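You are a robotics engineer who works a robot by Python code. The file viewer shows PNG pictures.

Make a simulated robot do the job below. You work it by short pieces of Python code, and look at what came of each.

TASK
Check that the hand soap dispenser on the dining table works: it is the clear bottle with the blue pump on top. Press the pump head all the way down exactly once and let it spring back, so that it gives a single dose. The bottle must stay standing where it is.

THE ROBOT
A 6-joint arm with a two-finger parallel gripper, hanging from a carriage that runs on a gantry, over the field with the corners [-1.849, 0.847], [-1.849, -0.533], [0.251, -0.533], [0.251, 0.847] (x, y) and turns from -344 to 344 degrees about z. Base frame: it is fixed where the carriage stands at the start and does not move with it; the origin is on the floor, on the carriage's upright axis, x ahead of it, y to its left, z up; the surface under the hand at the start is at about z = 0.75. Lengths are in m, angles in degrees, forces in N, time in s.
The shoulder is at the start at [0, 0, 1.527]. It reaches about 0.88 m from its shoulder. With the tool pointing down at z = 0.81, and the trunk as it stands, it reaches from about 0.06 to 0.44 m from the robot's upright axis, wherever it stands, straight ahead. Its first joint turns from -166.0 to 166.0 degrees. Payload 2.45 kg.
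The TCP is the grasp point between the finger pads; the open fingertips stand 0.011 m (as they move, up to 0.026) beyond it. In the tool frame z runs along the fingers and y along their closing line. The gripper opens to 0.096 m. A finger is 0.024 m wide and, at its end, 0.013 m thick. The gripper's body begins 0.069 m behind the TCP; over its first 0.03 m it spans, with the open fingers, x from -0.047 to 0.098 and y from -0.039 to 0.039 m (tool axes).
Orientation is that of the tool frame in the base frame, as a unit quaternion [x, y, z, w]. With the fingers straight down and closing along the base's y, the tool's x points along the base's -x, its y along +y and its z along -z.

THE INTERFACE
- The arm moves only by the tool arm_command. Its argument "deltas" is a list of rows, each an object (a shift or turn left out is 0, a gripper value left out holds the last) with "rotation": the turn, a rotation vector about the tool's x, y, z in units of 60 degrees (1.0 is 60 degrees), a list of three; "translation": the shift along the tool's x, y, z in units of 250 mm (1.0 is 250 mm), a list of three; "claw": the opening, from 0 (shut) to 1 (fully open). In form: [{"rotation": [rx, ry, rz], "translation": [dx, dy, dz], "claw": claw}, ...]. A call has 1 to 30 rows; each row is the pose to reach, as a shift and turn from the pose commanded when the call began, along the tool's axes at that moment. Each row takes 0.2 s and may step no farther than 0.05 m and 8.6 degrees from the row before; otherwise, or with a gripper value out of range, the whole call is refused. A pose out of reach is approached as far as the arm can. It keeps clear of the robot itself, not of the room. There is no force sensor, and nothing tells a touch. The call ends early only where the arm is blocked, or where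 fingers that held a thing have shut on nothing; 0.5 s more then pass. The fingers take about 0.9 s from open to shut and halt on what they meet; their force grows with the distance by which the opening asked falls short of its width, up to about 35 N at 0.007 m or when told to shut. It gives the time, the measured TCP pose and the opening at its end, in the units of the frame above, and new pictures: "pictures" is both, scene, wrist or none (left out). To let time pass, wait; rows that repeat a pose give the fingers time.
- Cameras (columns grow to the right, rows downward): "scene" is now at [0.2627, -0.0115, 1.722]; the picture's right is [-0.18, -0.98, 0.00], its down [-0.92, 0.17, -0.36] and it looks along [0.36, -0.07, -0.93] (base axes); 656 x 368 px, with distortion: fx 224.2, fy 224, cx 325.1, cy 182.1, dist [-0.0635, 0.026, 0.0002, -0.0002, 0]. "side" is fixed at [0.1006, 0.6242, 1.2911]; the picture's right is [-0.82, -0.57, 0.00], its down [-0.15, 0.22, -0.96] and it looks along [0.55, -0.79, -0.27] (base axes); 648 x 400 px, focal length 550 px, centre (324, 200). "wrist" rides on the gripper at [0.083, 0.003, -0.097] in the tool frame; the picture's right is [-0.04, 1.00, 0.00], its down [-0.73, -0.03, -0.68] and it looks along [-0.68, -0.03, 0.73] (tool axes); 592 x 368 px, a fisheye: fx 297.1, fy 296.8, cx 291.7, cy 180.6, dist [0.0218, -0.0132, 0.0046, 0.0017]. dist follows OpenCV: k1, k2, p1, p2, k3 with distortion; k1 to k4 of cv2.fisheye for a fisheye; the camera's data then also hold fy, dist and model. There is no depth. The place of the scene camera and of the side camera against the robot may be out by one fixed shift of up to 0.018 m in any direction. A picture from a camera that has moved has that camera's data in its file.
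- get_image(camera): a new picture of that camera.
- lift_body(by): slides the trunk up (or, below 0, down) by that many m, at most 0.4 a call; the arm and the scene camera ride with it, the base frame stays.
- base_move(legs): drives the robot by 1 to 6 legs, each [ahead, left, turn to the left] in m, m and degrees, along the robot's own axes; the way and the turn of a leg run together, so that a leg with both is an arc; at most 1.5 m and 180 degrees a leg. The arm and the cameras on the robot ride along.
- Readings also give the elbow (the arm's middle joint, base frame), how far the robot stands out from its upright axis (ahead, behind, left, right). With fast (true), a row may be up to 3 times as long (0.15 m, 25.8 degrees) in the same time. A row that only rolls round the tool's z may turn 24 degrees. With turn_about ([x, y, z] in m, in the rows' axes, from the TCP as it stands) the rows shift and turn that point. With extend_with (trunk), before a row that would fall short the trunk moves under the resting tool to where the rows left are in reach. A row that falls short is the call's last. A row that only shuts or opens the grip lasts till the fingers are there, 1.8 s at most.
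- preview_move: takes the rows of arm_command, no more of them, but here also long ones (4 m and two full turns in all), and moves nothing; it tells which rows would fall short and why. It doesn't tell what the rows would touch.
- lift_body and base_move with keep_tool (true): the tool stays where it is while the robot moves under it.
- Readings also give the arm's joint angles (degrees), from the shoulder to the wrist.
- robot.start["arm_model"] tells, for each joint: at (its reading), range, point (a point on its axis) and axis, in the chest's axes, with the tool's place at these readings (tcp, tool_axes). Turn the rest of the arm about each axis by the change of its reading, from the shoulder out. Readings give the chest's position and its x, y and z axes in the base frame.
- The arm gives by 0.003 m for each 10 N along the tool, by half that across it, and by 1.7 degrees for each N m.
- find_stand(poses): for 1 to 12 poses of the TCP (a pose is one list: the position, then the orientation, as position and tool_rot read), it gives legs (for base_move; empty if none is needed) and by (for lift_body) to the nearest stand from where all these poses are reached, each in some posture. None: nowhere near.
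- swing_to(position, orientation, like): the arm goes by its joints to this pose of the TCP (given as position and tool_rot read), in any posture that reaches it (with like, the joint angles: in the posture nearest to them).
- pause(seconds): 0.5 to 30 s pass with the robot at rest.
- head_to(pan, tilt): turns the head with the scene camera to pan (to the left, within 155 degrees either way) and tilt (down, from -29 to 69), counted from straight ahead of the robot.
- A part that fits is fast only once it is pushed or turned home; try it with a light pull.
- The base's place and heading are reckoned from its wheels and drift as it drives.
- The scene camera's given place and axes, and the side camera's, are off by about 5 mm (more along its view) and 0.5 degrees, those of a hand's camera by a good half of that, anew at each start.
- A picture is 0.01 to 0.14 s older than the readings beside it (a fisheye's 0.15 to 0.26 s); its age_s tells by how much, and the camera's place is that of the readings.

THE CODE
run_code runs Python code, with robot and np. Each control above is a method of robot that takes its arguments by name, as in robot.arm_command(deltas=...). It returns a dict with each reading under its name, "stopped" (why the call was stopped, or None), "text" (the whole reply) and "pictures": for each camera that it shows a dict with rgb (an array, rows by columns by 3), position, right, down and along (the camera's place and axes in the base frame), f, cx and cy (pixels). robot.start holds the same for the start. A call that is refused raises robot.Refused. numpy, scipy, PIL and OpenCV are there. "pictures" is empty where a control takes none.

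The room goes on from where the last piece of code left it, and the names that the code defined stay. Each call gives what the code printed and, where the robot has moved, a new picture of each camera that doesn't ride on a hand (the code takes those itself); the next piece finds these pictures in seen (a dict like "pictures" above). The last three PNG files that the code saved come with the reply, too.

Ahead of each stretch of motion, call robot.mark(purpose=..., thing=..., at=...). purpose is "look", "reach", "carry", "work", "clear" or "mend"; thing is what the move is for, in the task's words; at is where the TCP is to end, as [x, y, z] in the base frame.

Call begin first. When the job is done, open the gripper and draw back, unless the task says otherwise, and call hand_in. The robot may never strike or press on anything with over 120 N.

Request:
begin()

```text
The code runs in /workdir/runs/start0.
time_s: 0.0
position: [0.4401, 0.0347, 1.0]
tool_rot: [0.0, 1.0, 0.0, 0.0]
opening: 0.0961
joint angles: [-4.5, 16.5, 0.0, 84.7, 0.0, -101.3, 4.5]
elbow: [0.1351, 0.0108, 1.1963]
trunk travel left (down, up): [-0.481, 0.121]
robot x, y, heading: [-0.0018, -0.0008, -0.1]
stands out: [0.487, 0.094, 0.108, 0.121]
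chest position: [-0.0003, 0.0006, 1.5266]
chest axes: [[1.0, 0.0, 0.0], [0.0, 1.0, 0.0], [0.0, 0.0, 1.0]]
head pan, tilt: [-10.4, 68.8]
at 0 s; pictures: scene, side
```

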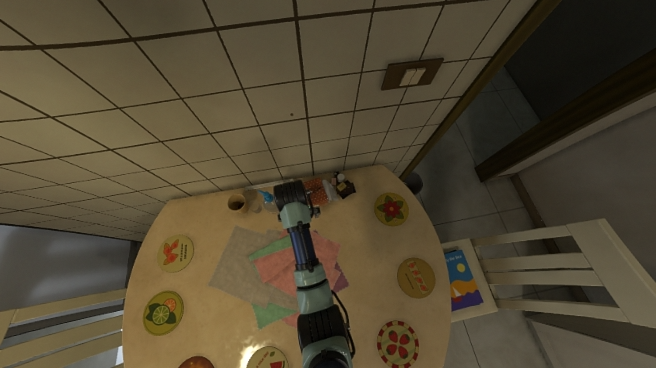

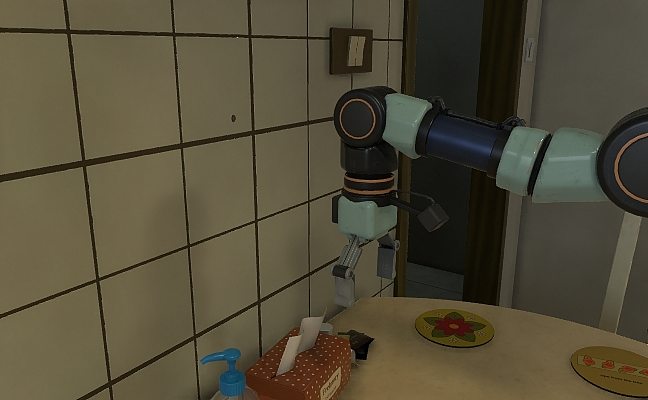

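```python
from PIL import Image
import cv2, json
print({k:v for k,v in robot.start.items() if k!='pictures'})
P={}
for c in ['scene','side','wrist']:
    r=robot.get_image(camera=c)
    p=r['pictures'][c]; P[c]=p
    print(c,{k:v for k,v in p.items() if k!='rgb'})
def crop(p,box,s,name):
    im=Image.fromarray(p['rgb']).crop(box)
    im=im.resize((im.width*s,im.height*s),Image.BICUBIC); im.save(name)
crop(P['scene'],(210,150,370,250),6,'a.png')
crop(P['side'],(160,290,400,400),5,'b.png')
crop(P['wrist'],(0,0,592,368),2,'c.png')
```

```text
{'stopped': None, 'text': 'time_s: 0.0\nposition: [0.4401, 0.0347, 1.0]\ntool_rot: [0.0, 1.0, 0.0, 0.0]\nopening: 0.0961\njoint angles: [-4.5, 16.5, 0.0, 84.7, 0.0, -101.3, 4.5]\nelbow: [0.1351, 0.0108, 1.1963]\ntrunk travel left (down, up): [-0.481, 0.121]\nrobot x, y, heading: [-0.0018, -0.0008, -0.1]\nstands out: [0.487, 0.094, 0.108, 0.121]\nchest position: [-0.0003, 0.0006, 1.5266]\nchest axes: [[1.0, 0.0, 0.0], [0.0, 1.0, 0.0], [0.0, 0.0, 1.0]]\nhead pan, tilt: [-10.4, 68.8]', 'time_s': 0.0, 'position': [0.4401, 0.0347, 1.0], 'tool_rot': [0.0, 1.0, 0.0, 0.0], 'opening': 0.0961, 'joint angles': [-4.5, 16.5, 0.0, 84.7, 0.0, -101.3, 4.5], 'elbow': [0.1351, 0.0108, 1.1963], 'trunk travel left (down, up)': [-0.481, 0.121], 'robot x, y, heading': [-0.0018, -0.0008, -0.1], 'stands out': [0.487, 0.094, 0.108, 0.121], 'chest position': [-0.0003, 0.0006, 1.5266], 'chest axes': [[1.0, 0.0, 0.0], [0.0, 1.0, 0.0], [0.0, 0.0, 1.0]], 'head pan, tilt': [-10.4, 68.8], 'arm_model': {'at': [-4.45, 16.55, 0.0, 84.72, 0.0, -101.28, 4.45], 'range': [[-164.0, 164.0], [-66.0, 124.0], [0.0, 0.0], [2.0, 147.0], [-164.0, 164.0], [-115.0, 55.0], [-172.0, 172.0]], 'point': [[0.0, 0.0, 0.1009], [0.0, 0.0, 0.0], [0.0302, 0.0023, -0.1018], [0.1354, 0.0105, -0.3289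], [0.2376, 0.0185, -0.3457], [0.4397, 0.0343, -0.3053], [0.4397, 0.0343, -0.3753]], 'axis': [[0.0, 0.0, -1.0], [0.0777, -0.997, 0.0], [0.0, 0.0, 0.0], [0.0777, -0.997, 0.0], [0.9777, 0.0762, 0.1955], [0.0777, -0.997, 0.0], [-0.0001, -0.0001, -1.0]], 'slides': [False, False, False, False, False, False, False], 'tcp': [0.4397, 0.0342, -0.5269], 'tool_axes': [[-1.0, 0.0, 0.0001], [0.0, 1.0, -0.0001], [-0.0001, -0.0001, -1.0]]}}
scene {'position': array([ 0.2627, -0.0115,  1.722 ]), 'right': array([-0.1804, -0.9836,  0.    ]), 'down': array([-0.9167,  0.1681, -0.3624]), 'along': array([ 0.3564, -0.0654, -0.932 ]), 'f': 224.2, 'cx': 325.1, 'cy': 182.1, 'fy': 224.0, 'dist': array([-0.0635,  0.026 ,  0.0002, -0.0002,  0.    ]), 'model': 'radial', 'age_s': 0.042}
side {'position': array([0.1006, 0.6242, 1.2911]), 'right': array([-0.8232, -0.5678,  0.    ]), 'down': array([-0.1543,  0.2238, -0.9623]), 'along': array([ 0.5464, -0.7922, -0.2719]), 'f': 549.5, 'cx': 324.0, 'cy': 200.0, 'age_s': 0.117}
wrist {'position': array([0.3571, 0.0363, 1.0986]), 'right': array([ 0.0399,  0.9992, -0.0014]), 'down': array([ 0.734 , -0.0284,  0.6785]), 'along': array([ 0.6779, -0.0281, -0.7346]), 'f': 297.1, 'cx': 291.7, 'cy': 180.6, 'fy': 296.8, 'dist': array([ 0.0218, -0.0132,  0.0046,  0.0017]), 'model': 'fisheye', 'age_s': 0.211}
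at 0 s; pictures: a.png, b.png, c.png
```

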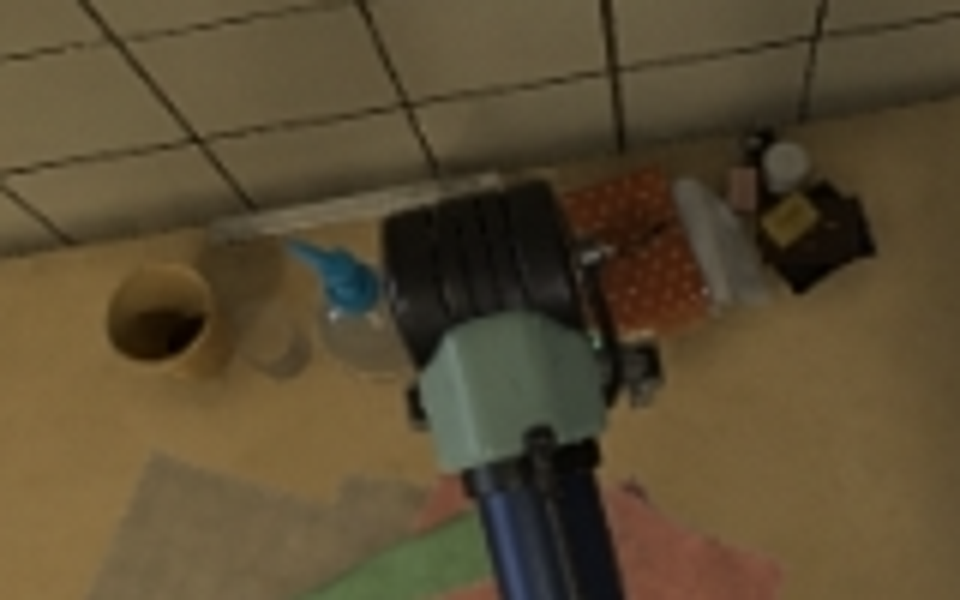

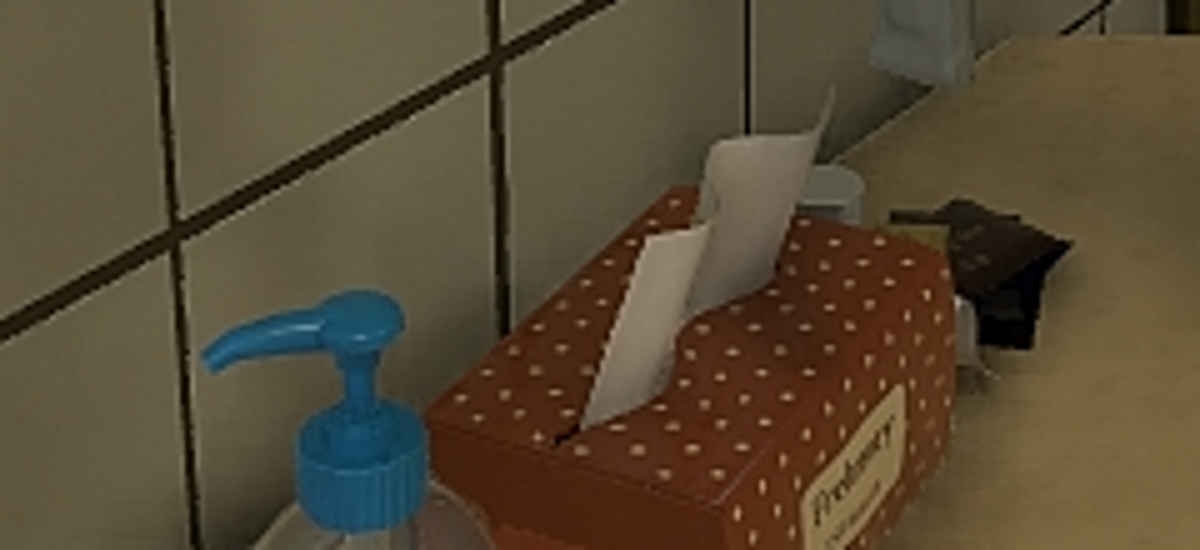

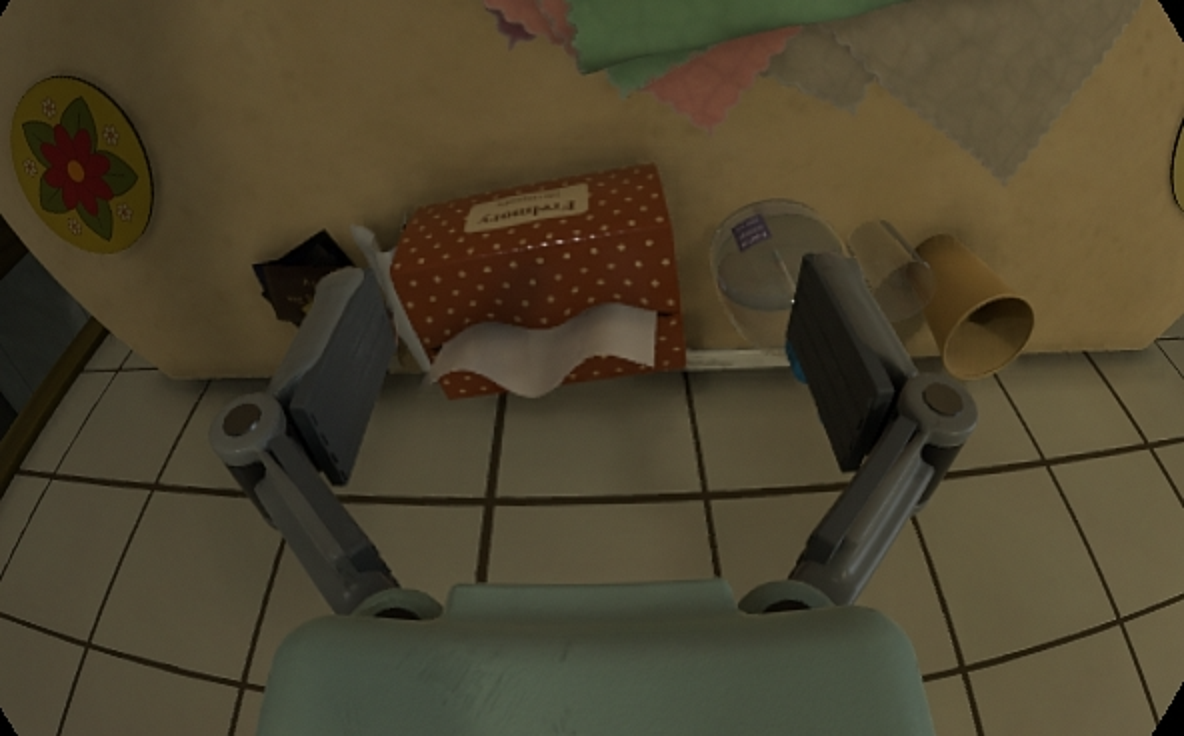

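```python
def K(p): return np.array([[p['f'],0,p['cx']],[0,p.get('fy',p['f']),p['cy']],[0,0,1.]])
def Rm(p): return np.array([p['right'],p['down'],p['along']])
def ray(p,u,v):
    pt=np.array([[[u,v]]],float)
    m=p.get('model')
    if m=='fisheye': n=cv2.fisheye.undistortPoints(pt,K(p),np.array(p['dist']))[0,0]
    elif m=='radial': n=cv2.undistortPoints(pt,K(p),np.array(p['dist']))[0,0]
    else: n=np.array([(u-p['cx'])/p['f'],(v-p['cy'])/p['f']])
    d=Rm(p).T@np.array([n[0],n[1],1]); return np.array(p['position']),d/np.linalg.norm(d)
def proj(p,X):
    c=Rm(p)@(np.array(X,float)-p['position']); m=p.get('model')
    if m=='fisheye': return cv2.fisheye.projectPoints(c.reshape(1,1,3),np.zeros(3),np.zeros(3),K(p),np.array(p['dist']))[0].ravel()
    return cv2.projectPoints(c.reshape(1,1,3),np.zeros(3),np.zeros(3),K(p),np.array(p['dist']) if m else None)[0].ravel()
def tri(rs):
    A=sum(np.eye(3)-np.outer(d,d) for o,d in rs); b=sum((np.eye(3)-np.outer(d,d))@o for o,d in rs)
    X=np.linalg.solve(A,b); return X,[np.linalg.norm(np.cross(X-o,d)) for o,d in rs]
def onz(r,z):
    o,d=r; return o+d*(z-o[2])/d[2]
print(tri([ray(P['side'],232,350.8),ray(P['scene'],266.2,194.2)]))
print('tip',tri([ray(P['side'],201.5,361.8),ray(P['scene'],257.8,190.3)]))
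print('collar',tri([ray(P['side'],232,375.5),ray(P['scene'],268,197.2)]))
print('base',onz(ray(P['wrist'],389,127),0.75))
for u,v in [(100,189),(570,175)]: print(onz(ray(P['wrist'],u,v),0.75))
def crop(p,box,s,name,g=1.0):
    a=p['rgb']
    if g!=1: a=(255*(a/255.)**g).astype(np.uint8)
    im=Image.fromarray(a).crop(box)
    im=im.resize((im.width*s,im.height*s),Image.BICUBIC); im.save(name)
crop(P['scene'],(245,175,295,225),18,'a.png',0.7)
crop(P['side'],(190,335,270,400),14,'b.png',0.7)
crop(P['side'],(310,190,460,320),7,'c.png',0.7)
for s in (1,-1): print(proj(P['side'],[0.4401,0.0347+s*0.0545,0.989]))
```

```text
(array([0.56711416, 0.16312014, 0.90235619]), [np.float64(0.0007647321168630438), np.float64(0.0007647321168630759)])
tip (array([0.59152078, 0.19572386, 0.89437273]), [np.float64(0.0014358494722438537), np.float64(0.0014358494722436588)])
collar (array([0.56704701, 0.16505584, 0.86600219]), [np.float64(0.00038512274617035874), np.float64(0.00038512274617047757)])
base [0.58036595 0.16536447 0.75      ]
[ 0.6864876 -0.343138   0.75     ]
[0.6856662  0.63618886 0.75      ]
[343.3080921  294.24381109]
[384.88762268 266.547775  ]
at 0 s; pictures: a.png, b.png, c.png
```

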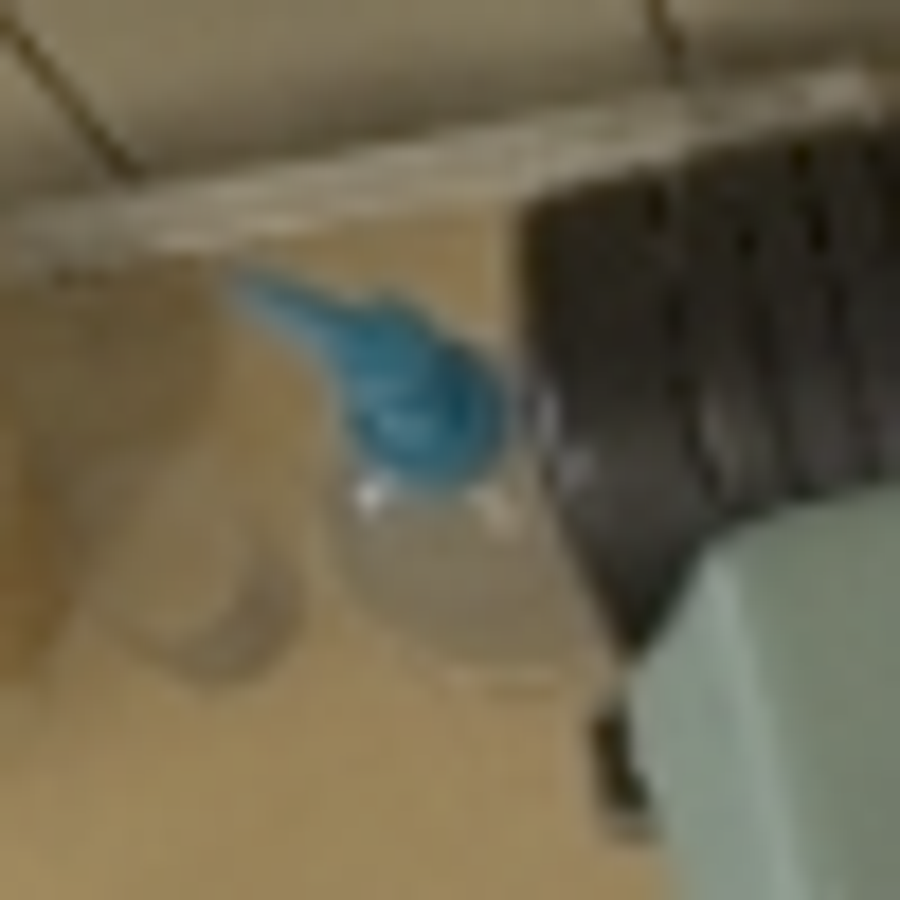

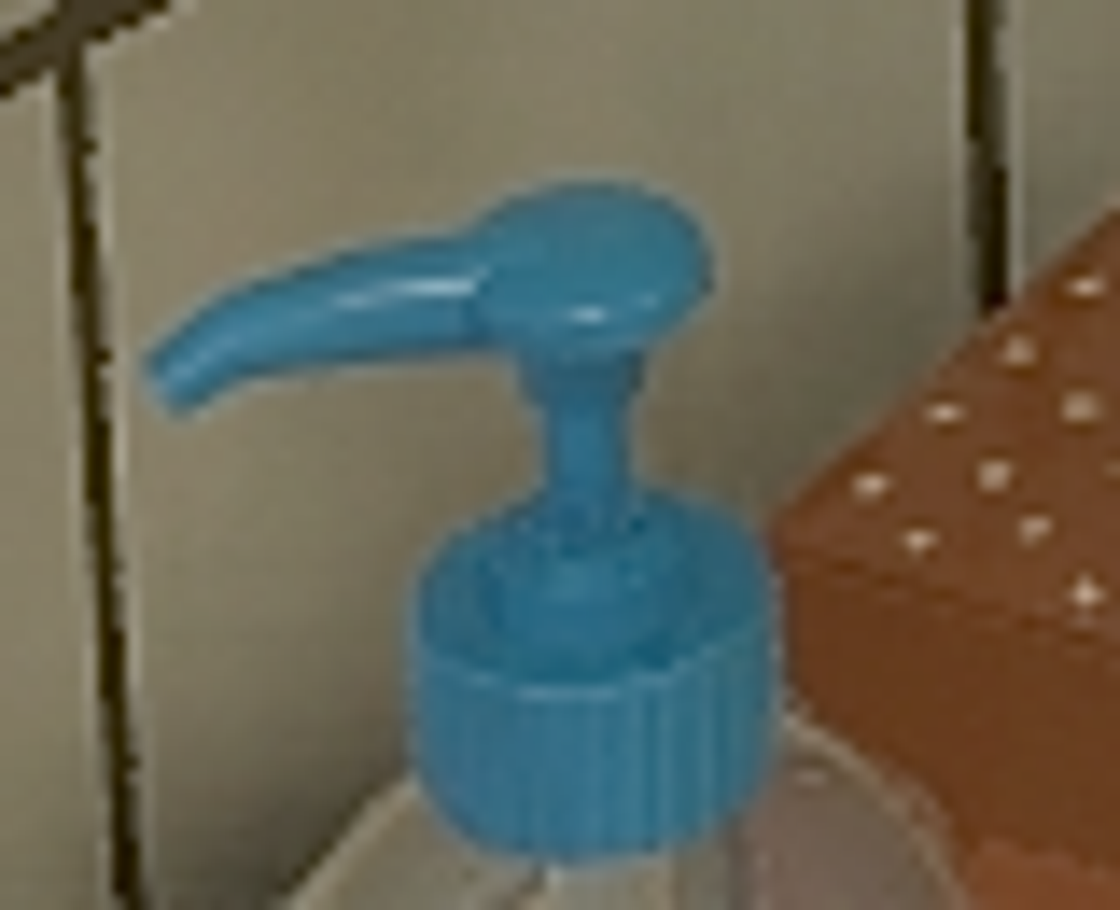

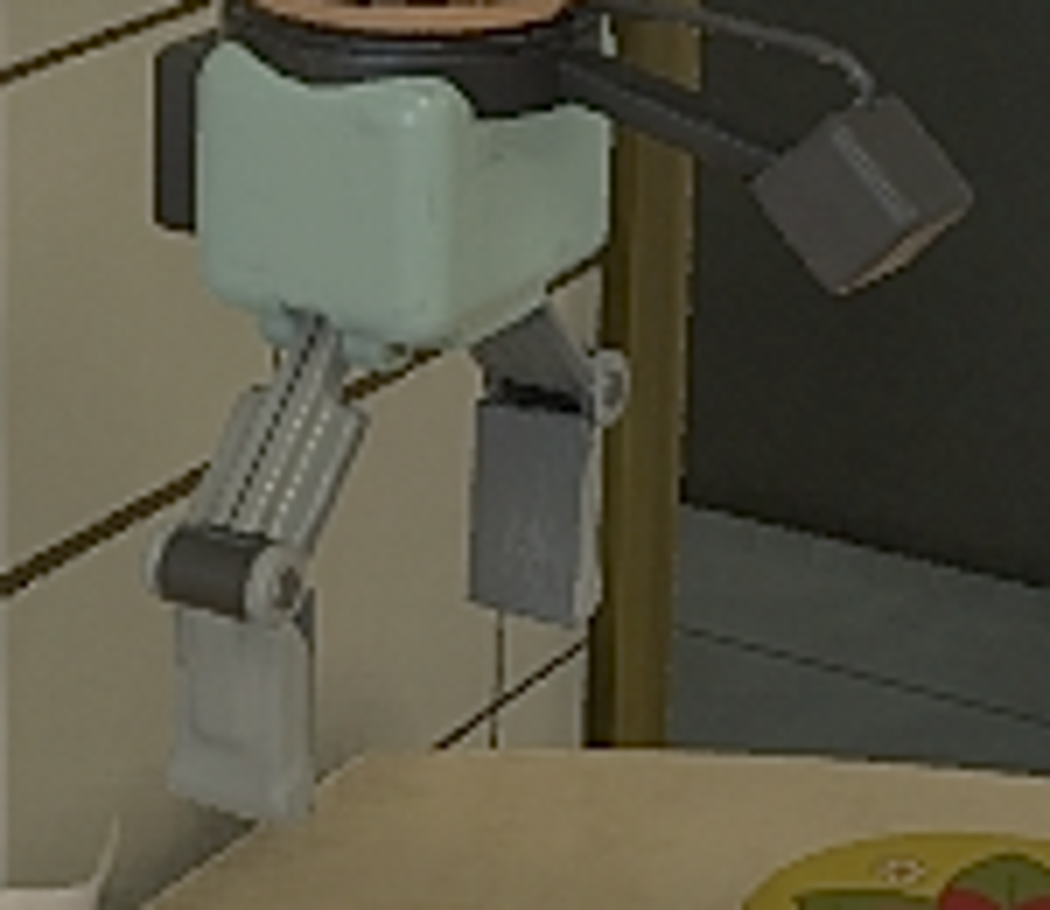

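```python
from scipy.spatial.transform import Rotation as Rot
q=[0,1,0,0]
print(robot.find_stand(poses=[[0.575,0.163,1.0]+q,[0.575,0.163,0.905]+q])['text'])
def row(dbase,claw=None,rot=None):
    d=Rot.from_quat(q).inv().apply(dbase)/0.25
    r={'translation':[float(x) for x in d]}
    if claw is not None: r['claw']=claw
    return r
p0=np.array(robot.start['position'])
print(robot.preview_move(deltas=[row(np.array([0.575,0.163,1.0])-p0),row(np.array([0.575,0.163,0.905])-p0)])['text'])
crop(P['wrist'],(340,80,470,210),8,'a.png',0.7)
```

```text
legs: [[0.2509, 0.075, 0.0]]
by: 0.0
would fall short: row 1, 2 (row 1: the arm is stretched; short by 0.011 m and 0.0 degrees; the last pose is in reach with the trunk moved by -0.15 m; with extend_with the robot looks for a place from which the rows are in reach)
at 0 s; pictures: scene, side, a.png
```

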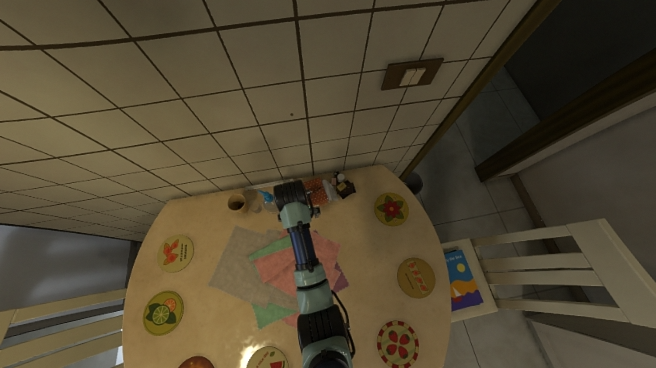

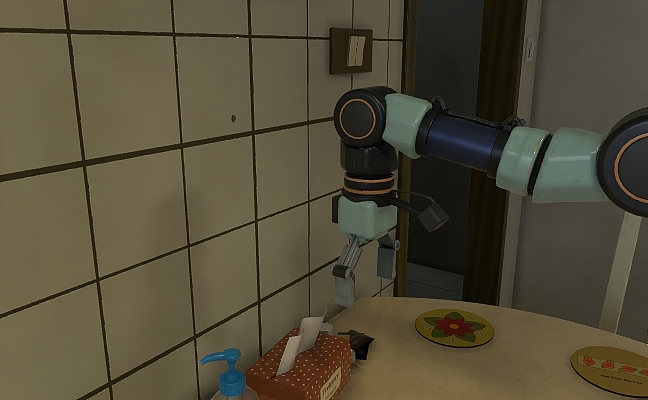

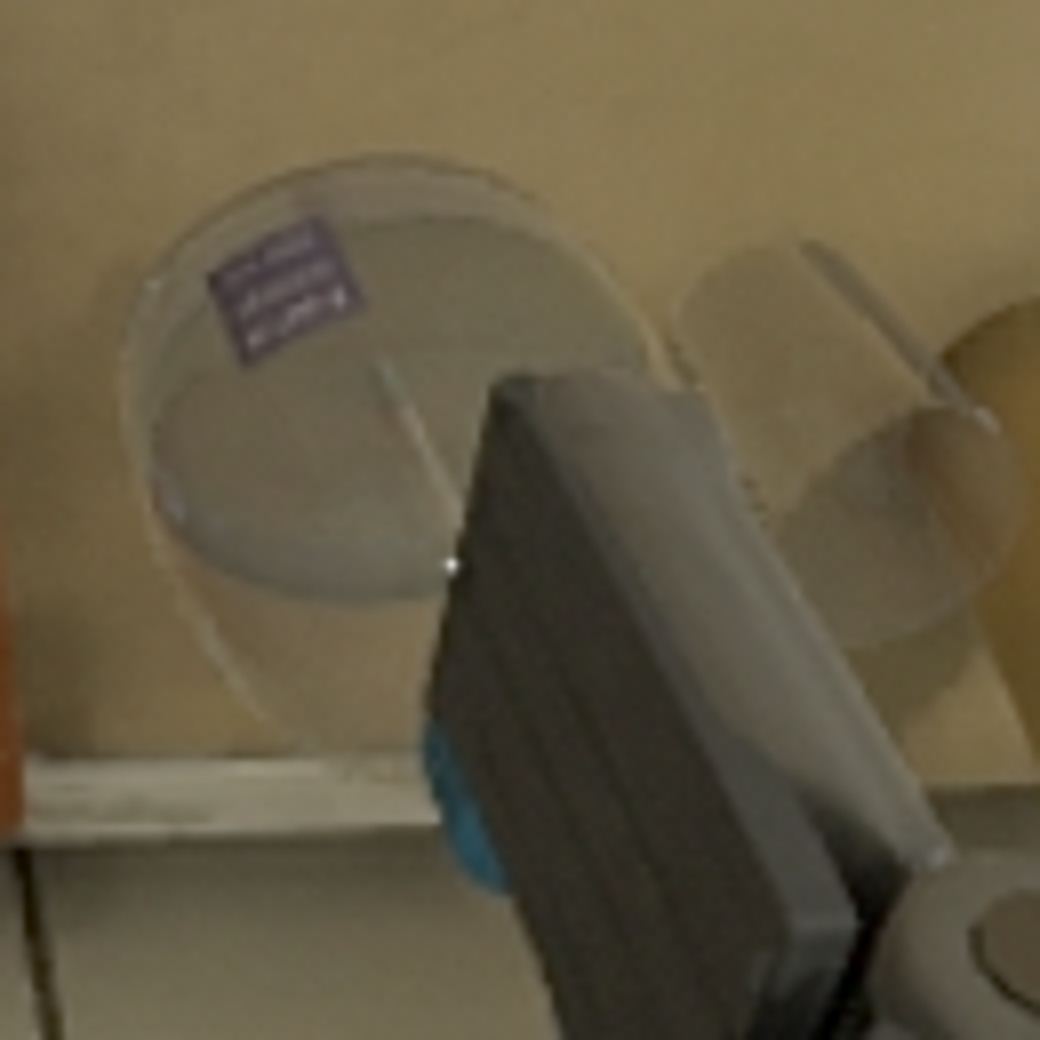

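```python
robot.mark(purpose="reach",thing="pump head of the hand soap dispenser",at=[0.535,0.135,1.0])
r=robot.base_move(legs=[[0.095,0.10,0]])
print(r['text'])
P1={c:robot.get_image(camera=c)['pictures'][c] for c in ['wrist','side','scene']}
for c in P1: print(c,{k:v for k,v in P1[c].items() if k!='rgb'})
r1=r
crop(P1['wrist'],(0,0,592,368),2,'c.png',0.7)
```

```text
time_s: 1.5
position: [0.5342, 0.1343, 1.0008]
tool_rot: [0.0, 1.0, 0.0, 0.0]
opening: 0.0961
joint angles: [-4.5, 16.6, 0.0, 84.7, 0.0, -101.3, 4.5]
elbow: [0.2285, 0.1088, 1.1965]
trunk travel left (down, up): [-0.481, 0.121]
robot x, y, heading: [0.0926, 0.1005, -0.3]
stands out: [0.487, 0.094, 0.108, 0.121]
chest position: [0.0936, 0.1, 1.5267]
chest axes: [[1.0, 0.0, 0.0], [0.0, 1.0, 0.0], [0.0, 0.0, 1.0]]
head pan, tilt: [-10.4, 68.8]
wrist {'position': array([0.452 , 0.1356, 1.0973]), 'right': array([3.960e-02, 9.992e-01, 1.000e-04]), 'down': array([ 0.7335, -0.0291,  0.679 ]), 'along': array([ 0.6784, -0.0268, -0.7341]), 'f': 297.1, 'cx': 291.7, 'cy': 180.6, 'fy': 296.8, 'dist': array([ 0.0218, -0.0132,  0.0046,  0.0017]), 'model': 'fisheye', 'age_s': 0.184}
side {'position': array([0.1006, 0.6242, 1.2911]), 'right': array([-0.8232, -0.5678,  0.    ]), 'down': array([-0.1543,  0.2238, -0.9623]), 'along': array([ 0.5464, -0.7922, -0.2719]), 'f': 549.5, 'cx': 324.0, 'cy': 200.0, 'age_s': 0.123}
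scene {'position': array([0.3571, 0.0881, 1.722 ]), 'right': array([-0.1804, -0.9836,  0.    ]), 'down': array([-0.9167,  0.1682, -0.3624]), 'along': array([ 0.3564, -0.0654, -0.932 ]), 'f': 224.2, 'cx': 325.1, 'cy': 182.1, 'fy': 224.0, 'dist': array([-0.0635,  0.026 ,  0.0002, -0.0002,  0.    ]), 'model': 'radial', 'age_s': 0.048}
at 1 s; pictures: scene, side, c.png
```

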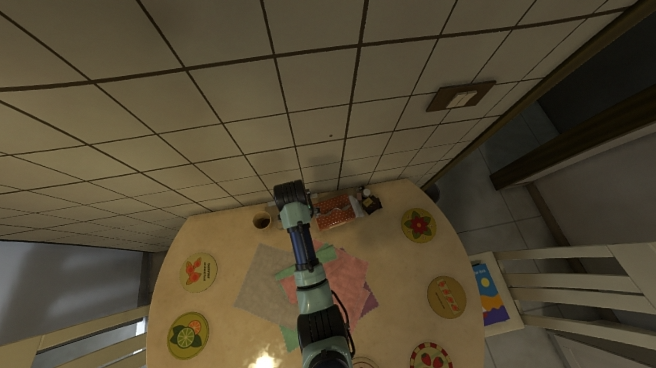

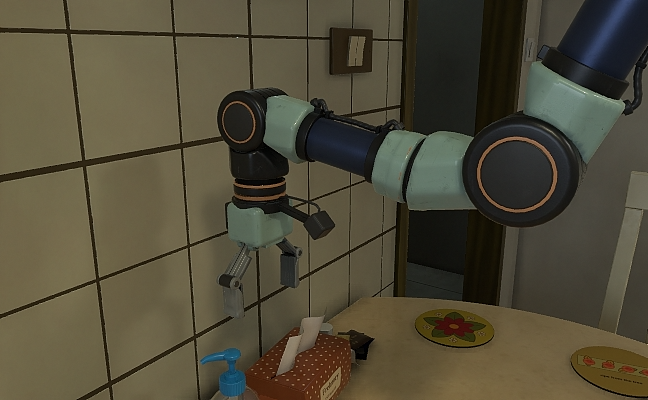

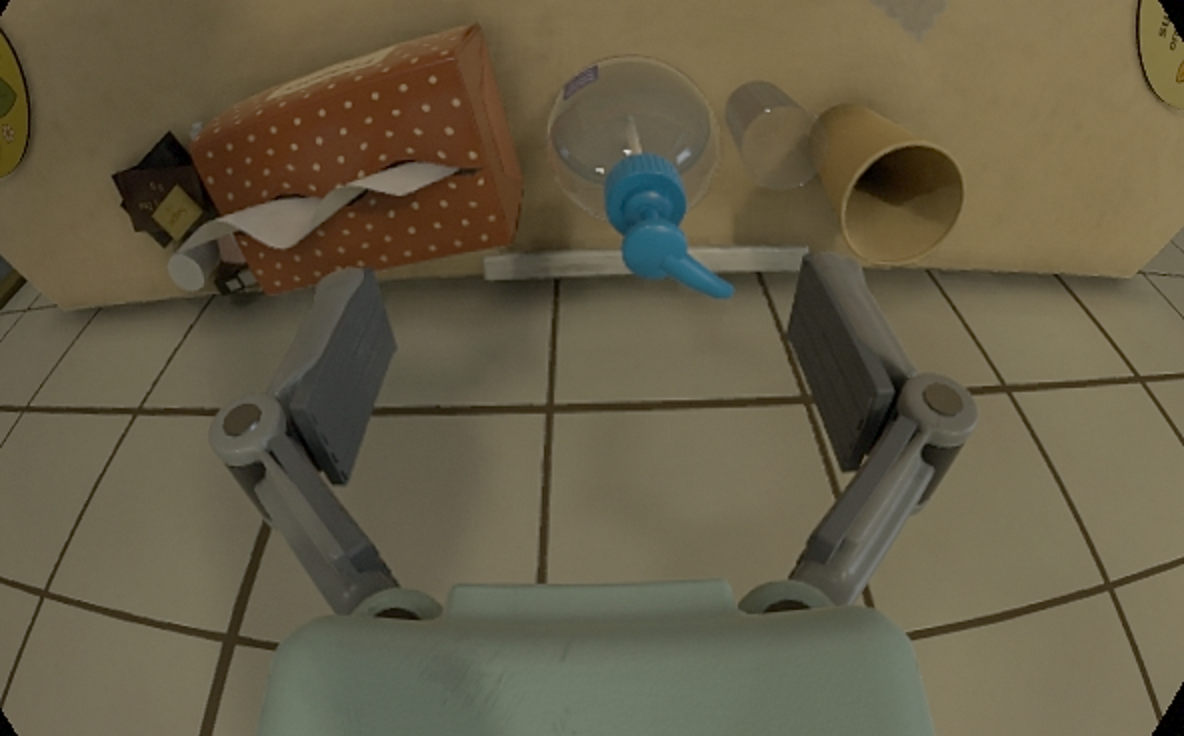

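```python
def avg(c,n=8):
    ps=[robot.get_image(camera=c)['pictures'][c] for _ in range(n)]
    p=dict(ps[-1]); p['rgb']=np.mean([x['rgb'].astype(float) for x in ps],0).round().astype(np.uint8); return p
P1['side']=avg('side'); P1['wrist']=avg('wrist')
print(P1['wrist']['position'])
crop(P1['wrist'],(285,65,375,155),12,'a.png',0.7)
crop(P1['side'],(205,240,315,330),11,'b.png',0.7)
crop(P1['side'],(190,335,270,400),14,'c.png',0.7)
```

```text
[0.452  0.1356 1.0973]
at 1 s; pictures: a.png, b.png, c.png
```

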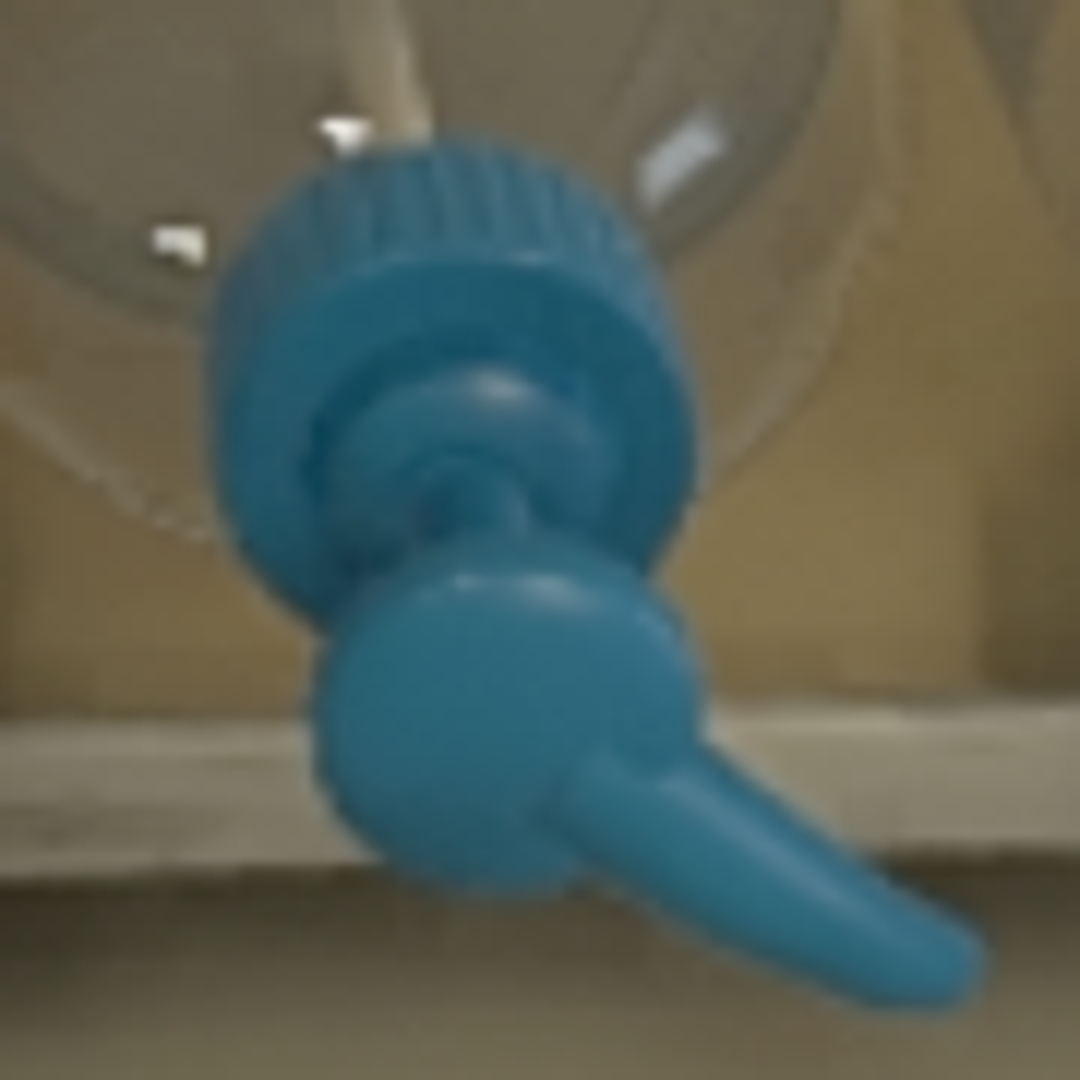

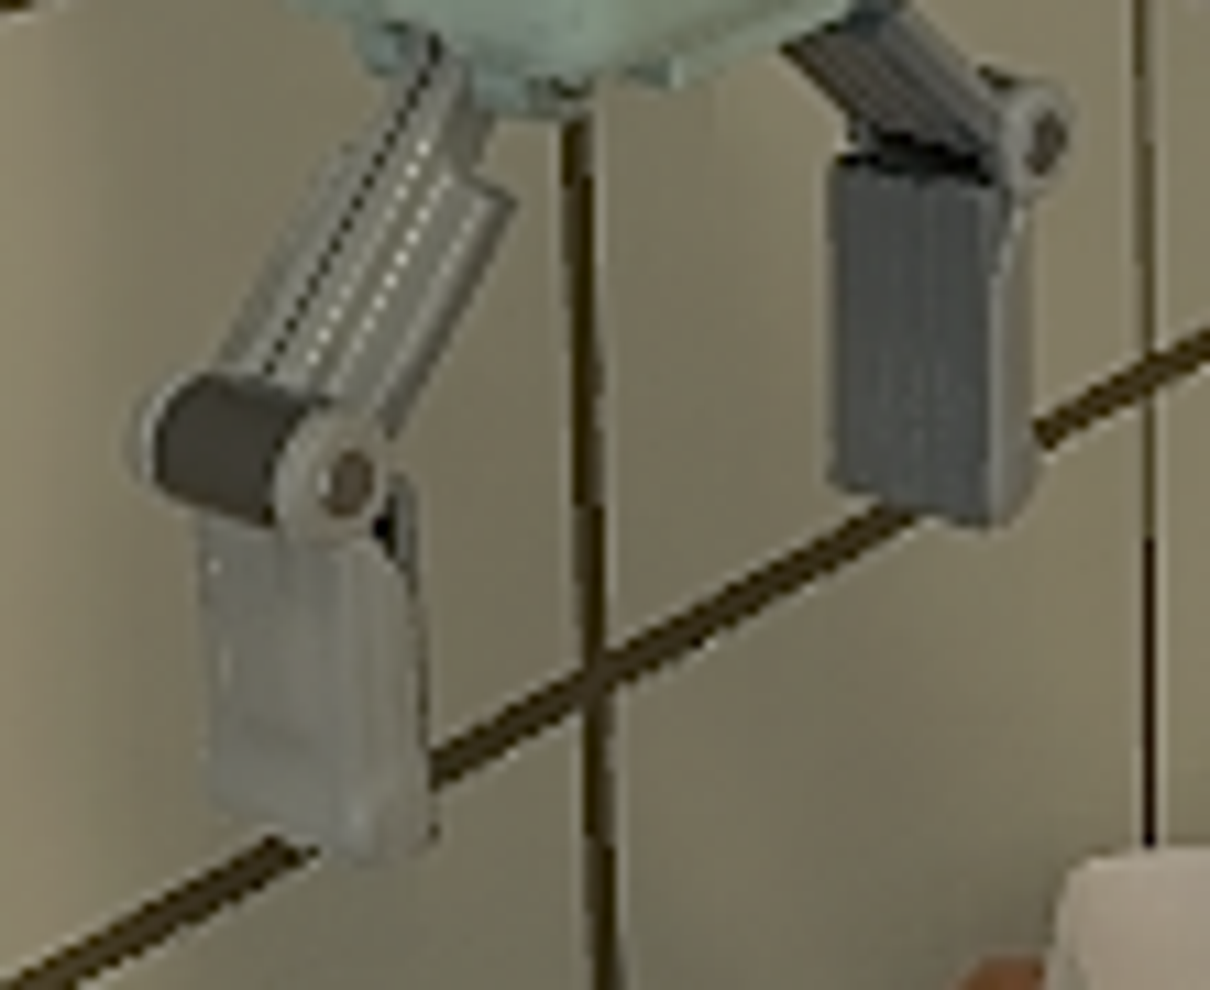

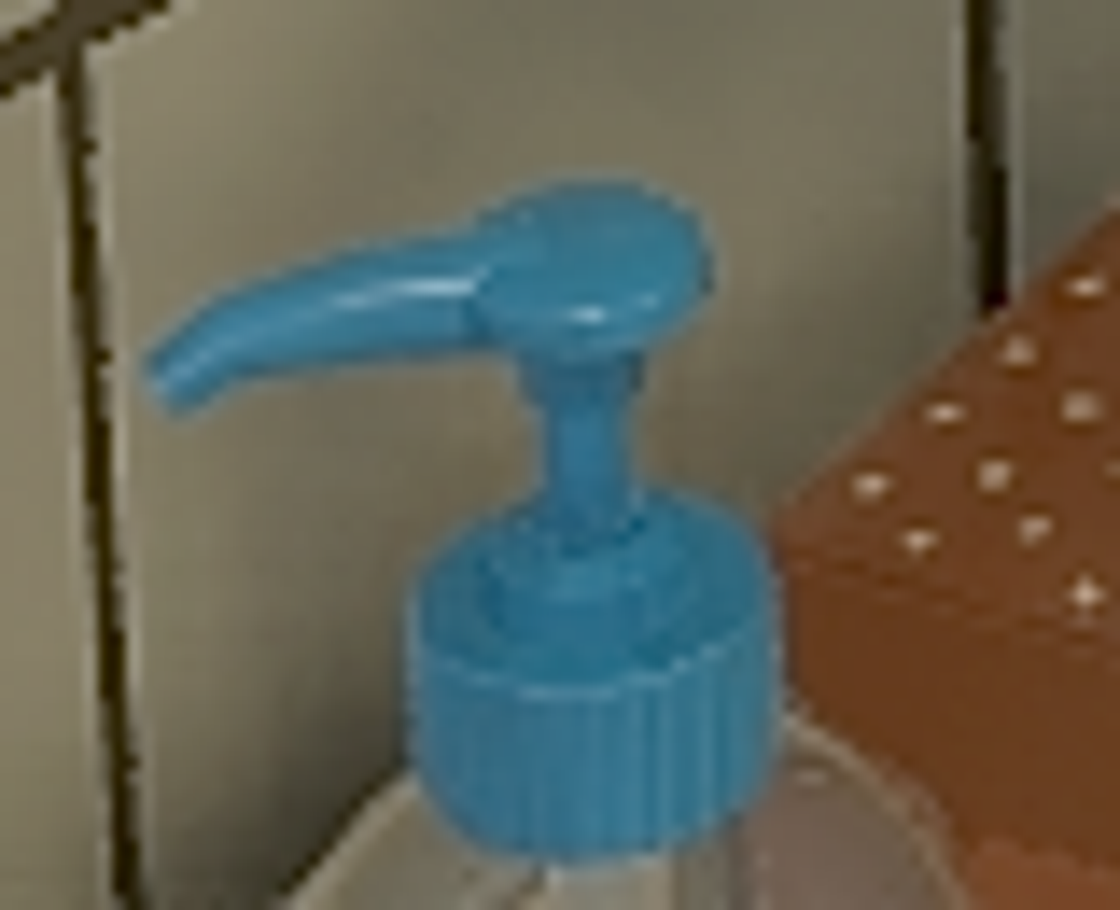

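```python
def px(box,s,u,v): return np.array([box[0]+u/s-0.5,box[1]+v/s-0.5])
T=np.array(r1['position'])
obs=[(T+[0.0115,-0.048,-0.011],px((205,240),11,830,488)),(T+[-0.0115,-0.048,-0.011],px((205,240),11,988,528)),(T+[-0.0115,0.048,-0.011],px((205,240),11,440,835))]
for X,u in obs: print(proj(P1['side'],X),u,u-proj(P1['side'],X))
off=np.mean([u-proj(P1['side'],X) for X,u in obs],0); print(off)
dep=(Rm(P1['side'])@(T-P1['side']['position']))[2]
S=dict(P1['side']); S['position']=S['position']-(S['right']*off[0]+S['down']*off[1])*dep/S['f']
print(S['position'])
W=P1['wrist']
for n,us,uw in [('head centre',(592,268),(508,714)),('collar top',(594,590),(465,462)),('tip',(165,392),(960,965))]:
    X,e=tri([ray(S,*px((190,335),14,*us)),ray(W,*px((285,65),12,*uw))]); print(n,X,e,np.linalg.norm(X-W['position']),(Rm(S)@(X-S['position']))[2])
# wrist check with the pad corners
for s in (1,-1):
    for x in (-0.0115,0.0115): print(s,x,proj(W,T+[x,s*0.048,-0.011])*2+1)
```

```text
[279.39145452 273.78841374] [279.95454545 283.86363636] [ 0.56309093 10.07522262]
[292.71706892 277.68376963] [294.31818182 287.5       ] [1.6011129  9.81623037]
[243.92424627 304.41631363] [244.5        315.40909091] [ 0.57575373 10.99277728]
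[ 0.91331919 10.29474342]
[0.10359813 0.62191279 1.30379113]
head centre [0.57174565 0.15770296 0.90765434] [np.float64(0.0010961277460773903), np.float64(0.0010961277460774144)] 0.22537310409985564 0.731252430141017
collar top [0.57271886 0.15824396 0.87251788] [np.float64(0.0014102704765931893), np.float64(0.0014102704765933916)] 0.2561499451173403 0.7409092166043946
tip [0.5956874  0.19024599 0.90253659] [np.float64(0.0010399094479856136), np.float64(0.0010399094479855687)] 0.24812303135547883 0.7199451304738352
1 -0.0115 [805.89030531 261.55706336]
1 0.0115 [788.33089831 339.45589866]
-1 -0.0115 [378.62484603 275.0594919 ]
-1 0.0115 [401.75291631 350.87069139]
at 1 s; pictures: none, as the robot has not moved
```

```python
cmd=np.array(r1['position'])
def go(target,n,claw=None,lead=False,pictures='none'):
    global cmd
    d=np.array(target)-cmd; rows=[]
    for i in range(1,n+1):
        t=i/n; s=t*t*(3-2*t)
        if lead:
            t2=min(1,t*1.2); s2=t2*t2*(3-2*t2); v=d*np.array([s2,s2,s**1.3])
        else: v=d*s
        rows.append(row(v,claw))
    r=robot.arm_command(deltas=rows); cmd=np.array(target,float); print(r['stopped'],r['text']); return r
print(robot.preview_move(deltas=[row(np.array([0.573,0.158,0.952])-cmd),row(np.array([0.573,0.158,0.90])-cmd)])['text'])
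tgt=[0.573,0.158,0.952]
robot.mark(purpose="reach",thing="pump head of the hand soap dispenser",at=tgt)
r2=go(tgt,6,claw=0.0,lead=True)
P2={c:avg(c) for c in ['side','wrist']}
print(P2['wrist']['position'])
crop(P2['wrist'],(0,0,592,368),2,'c.png',0.7)
crop(P2['wrist'],(240,50,360,170),9,'a.png',0.7)
crop(P2['side'],(190,300,270,400),11,'b.png',0.7)
```

```text
every row is in reach
None time_s: 2.9
position: [0.5724, 0.1573, 0.9508]
tool_rot: [0.001, 1.0, -0.003, 0.0]
opening: 0.0001
joint angles: [-7.1, 24.3, 0.0, 63.8, -0.3, -88.1, 7.1]
elbow: [0.2728, 0.1244, 1.2206]
joints allow a turn about the tool's z of: [160.0, -180.0]
trunk travel left (down, up): [-0.481, 0.121]
robot x, y, heading: [0.0929, 0.1008, -0.3]
stands out: [0.525, 0.094, 0.108, 0.121]
chest position: [0.0939, 0.1003, 1.5267]
chest axes: [[1.0, 0.0, 0.0], [0.0, 1.0, 0.0], [0.0, 0.0, 1.0]]
head pan, tilt: [-10.4, 68.8]
[0.4903 0.1601 1.0497]
at 3 s; pictures: scene, side, c.png, a.png, b.png
```

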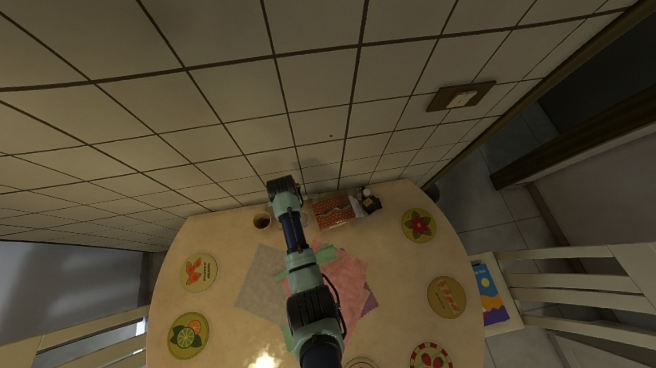

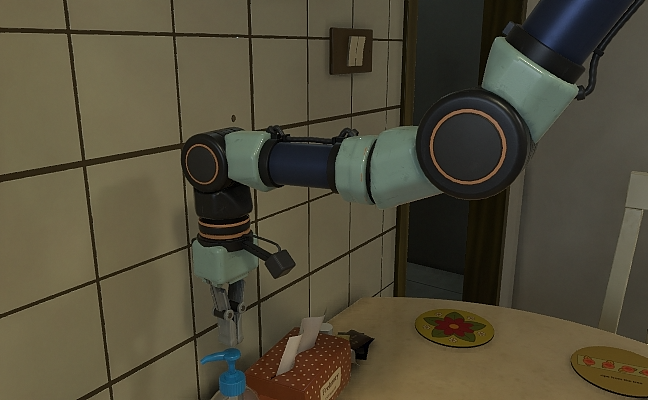

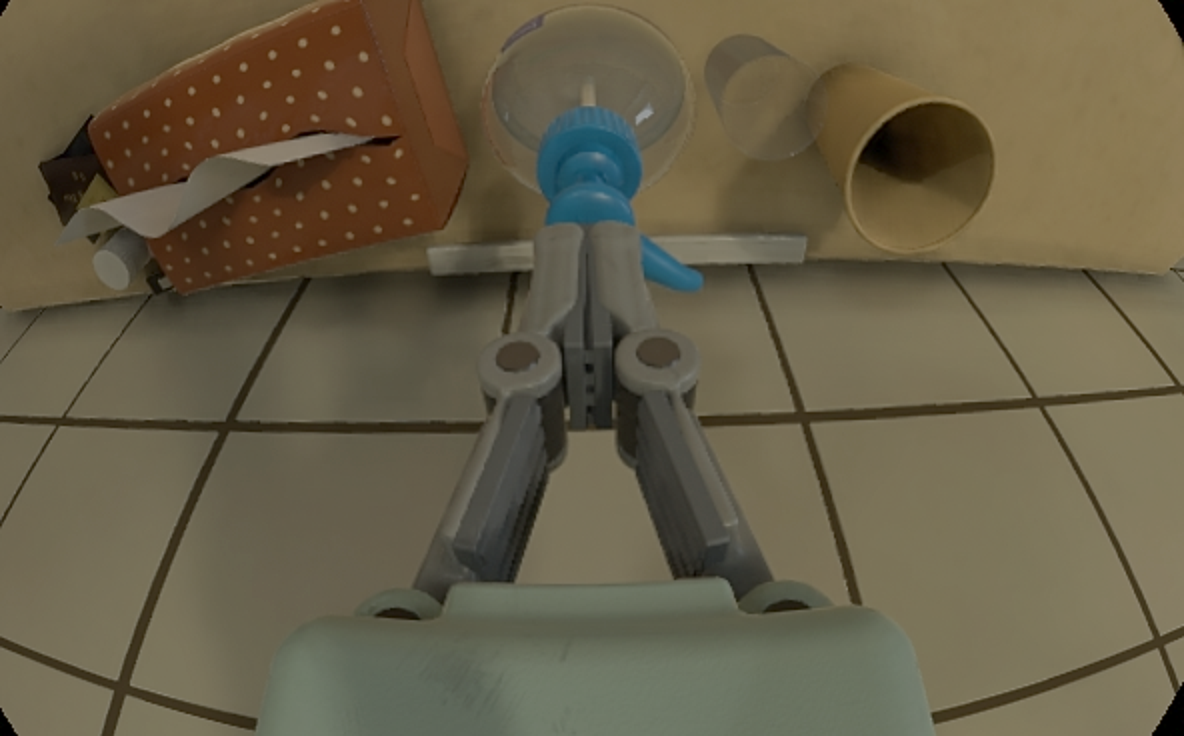

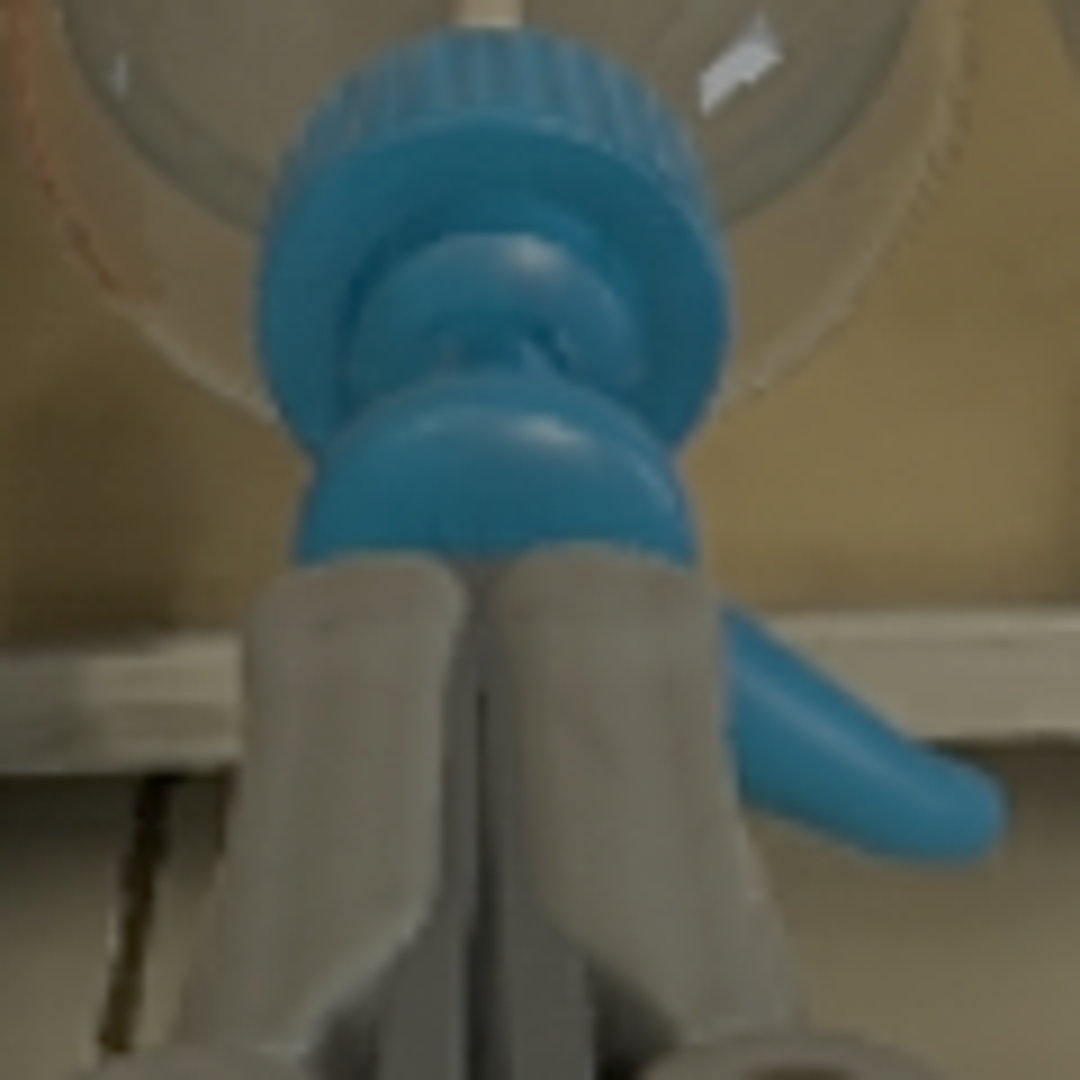

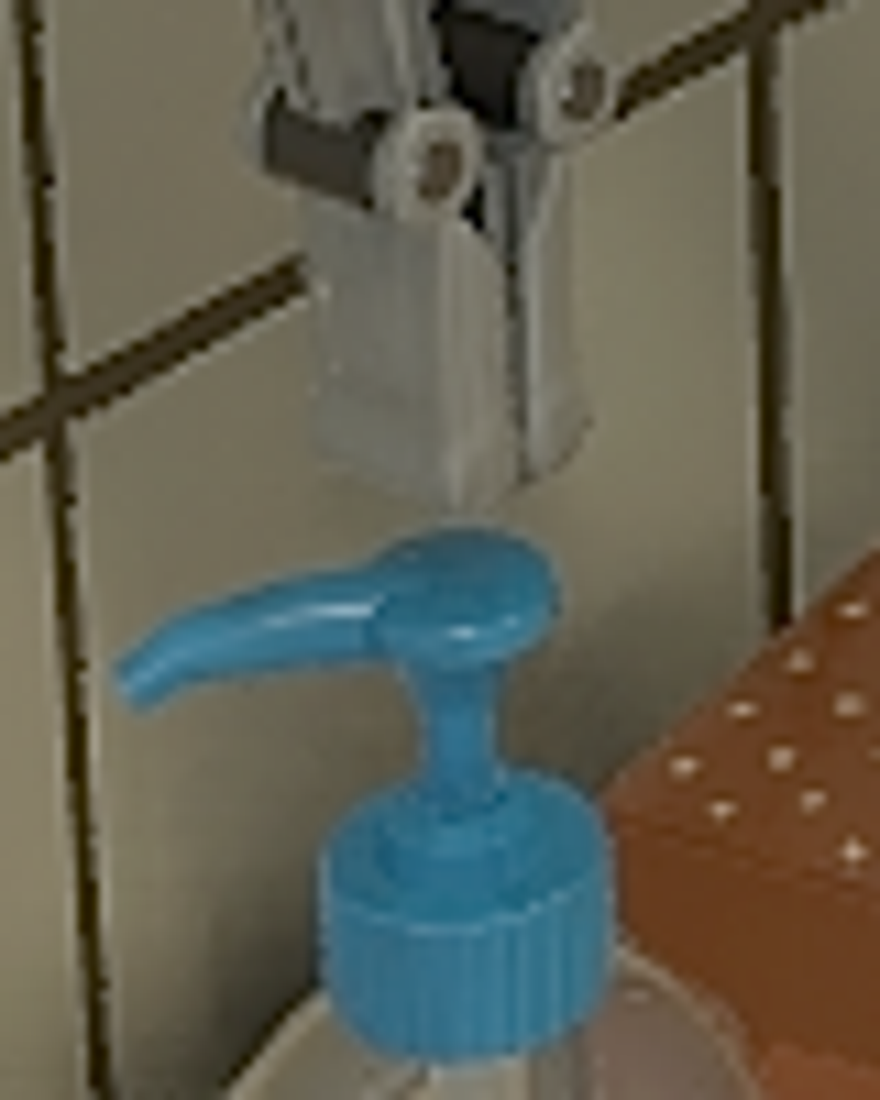

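```python
W2=P2['wrist']; T2=np.array(r2['position']); R2=Rot.from_quat(r2['tool_rot'])
tip=T2+R2.apply([0,0,0.026]); print('tip',tip,(proj(S,tip)+0.5-[190,300])*11, (proj(S,T2+R2.apply([0.0115,0,0.026]))+0.5-[190,300])*11,(proj(W2,T2+R2.apply([0.0115,0,0.026]))+0.5-[240,50])*9)
for n,us,uw,uw2 in [('head centre',(592,268),(508,714),(497,562)),('collar top',(594,590),(465,462),(493,328)),('tip',(165,392),(960,965),(975,815))]:
    a,b,c=ray(S,*px((190,335),14,*us)),ray(W,*px((285,65),12,*uw)),ray(W2,*px((240,50),9,*uw2))
    print(n,tri([a,c]),tri([b,c]))
for z in np.arange(0.915,0.865,-0.005): print(round(z,3),((proj(S,[0.572,0.158,z])+0.5-[190,300])*11).round())
```

```text
tip [0.57239984 0.157144   0.92480047] [465.51792923 470.66963642] [535.90193117 499.26600773] [479.3332109  559.21616017]
head centre (array([0.57139681, 0.15820493, 0.90827046]), [np.float64(0.0008797089668184272), np.float64(0.0008797089668182993)]) (array([0.57332236, 0.15776523, 0.90322151]), [np.float64(1.9249195596511164e-05), np.float64(1.9249195596583904e-05)])
collar top (array([0.57244931, 0.15835401, 0.87289245]), [np.float64(0.0014248646829529055), np.float64(0.0014248646829527621)]) (array([0.57135461, 0.15766593, 0.87229604]), [np.float64(8.307578389214365e-06), np.float64(8.307578389198893e-06)])
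tip (array([0.59574414, 0.18994736, 0.90225828]), [np.float64(0.0012520628854970095), np.float64(0.0012520628854968796)]) (array([0.5901994 , 0.18821892, 0.90820393]), [np.float64(8.865090707444213e-05), np.float64(8.865090707457093e-05)])
0.915 [467. 547.]
0.91 [469. 584.]
0.905 [470. 621.]
0.9 [472. 657.]
0.895 [474. 693.]
0.89 [476. 730.]
0.885 [478. 766.]
0.88 [480. 802.]
0.875 [482. 837.]
0.87 [483. 873.]
0.865 [485. 909.]
at 3 s; pictures: none, as the robot has not moved
```

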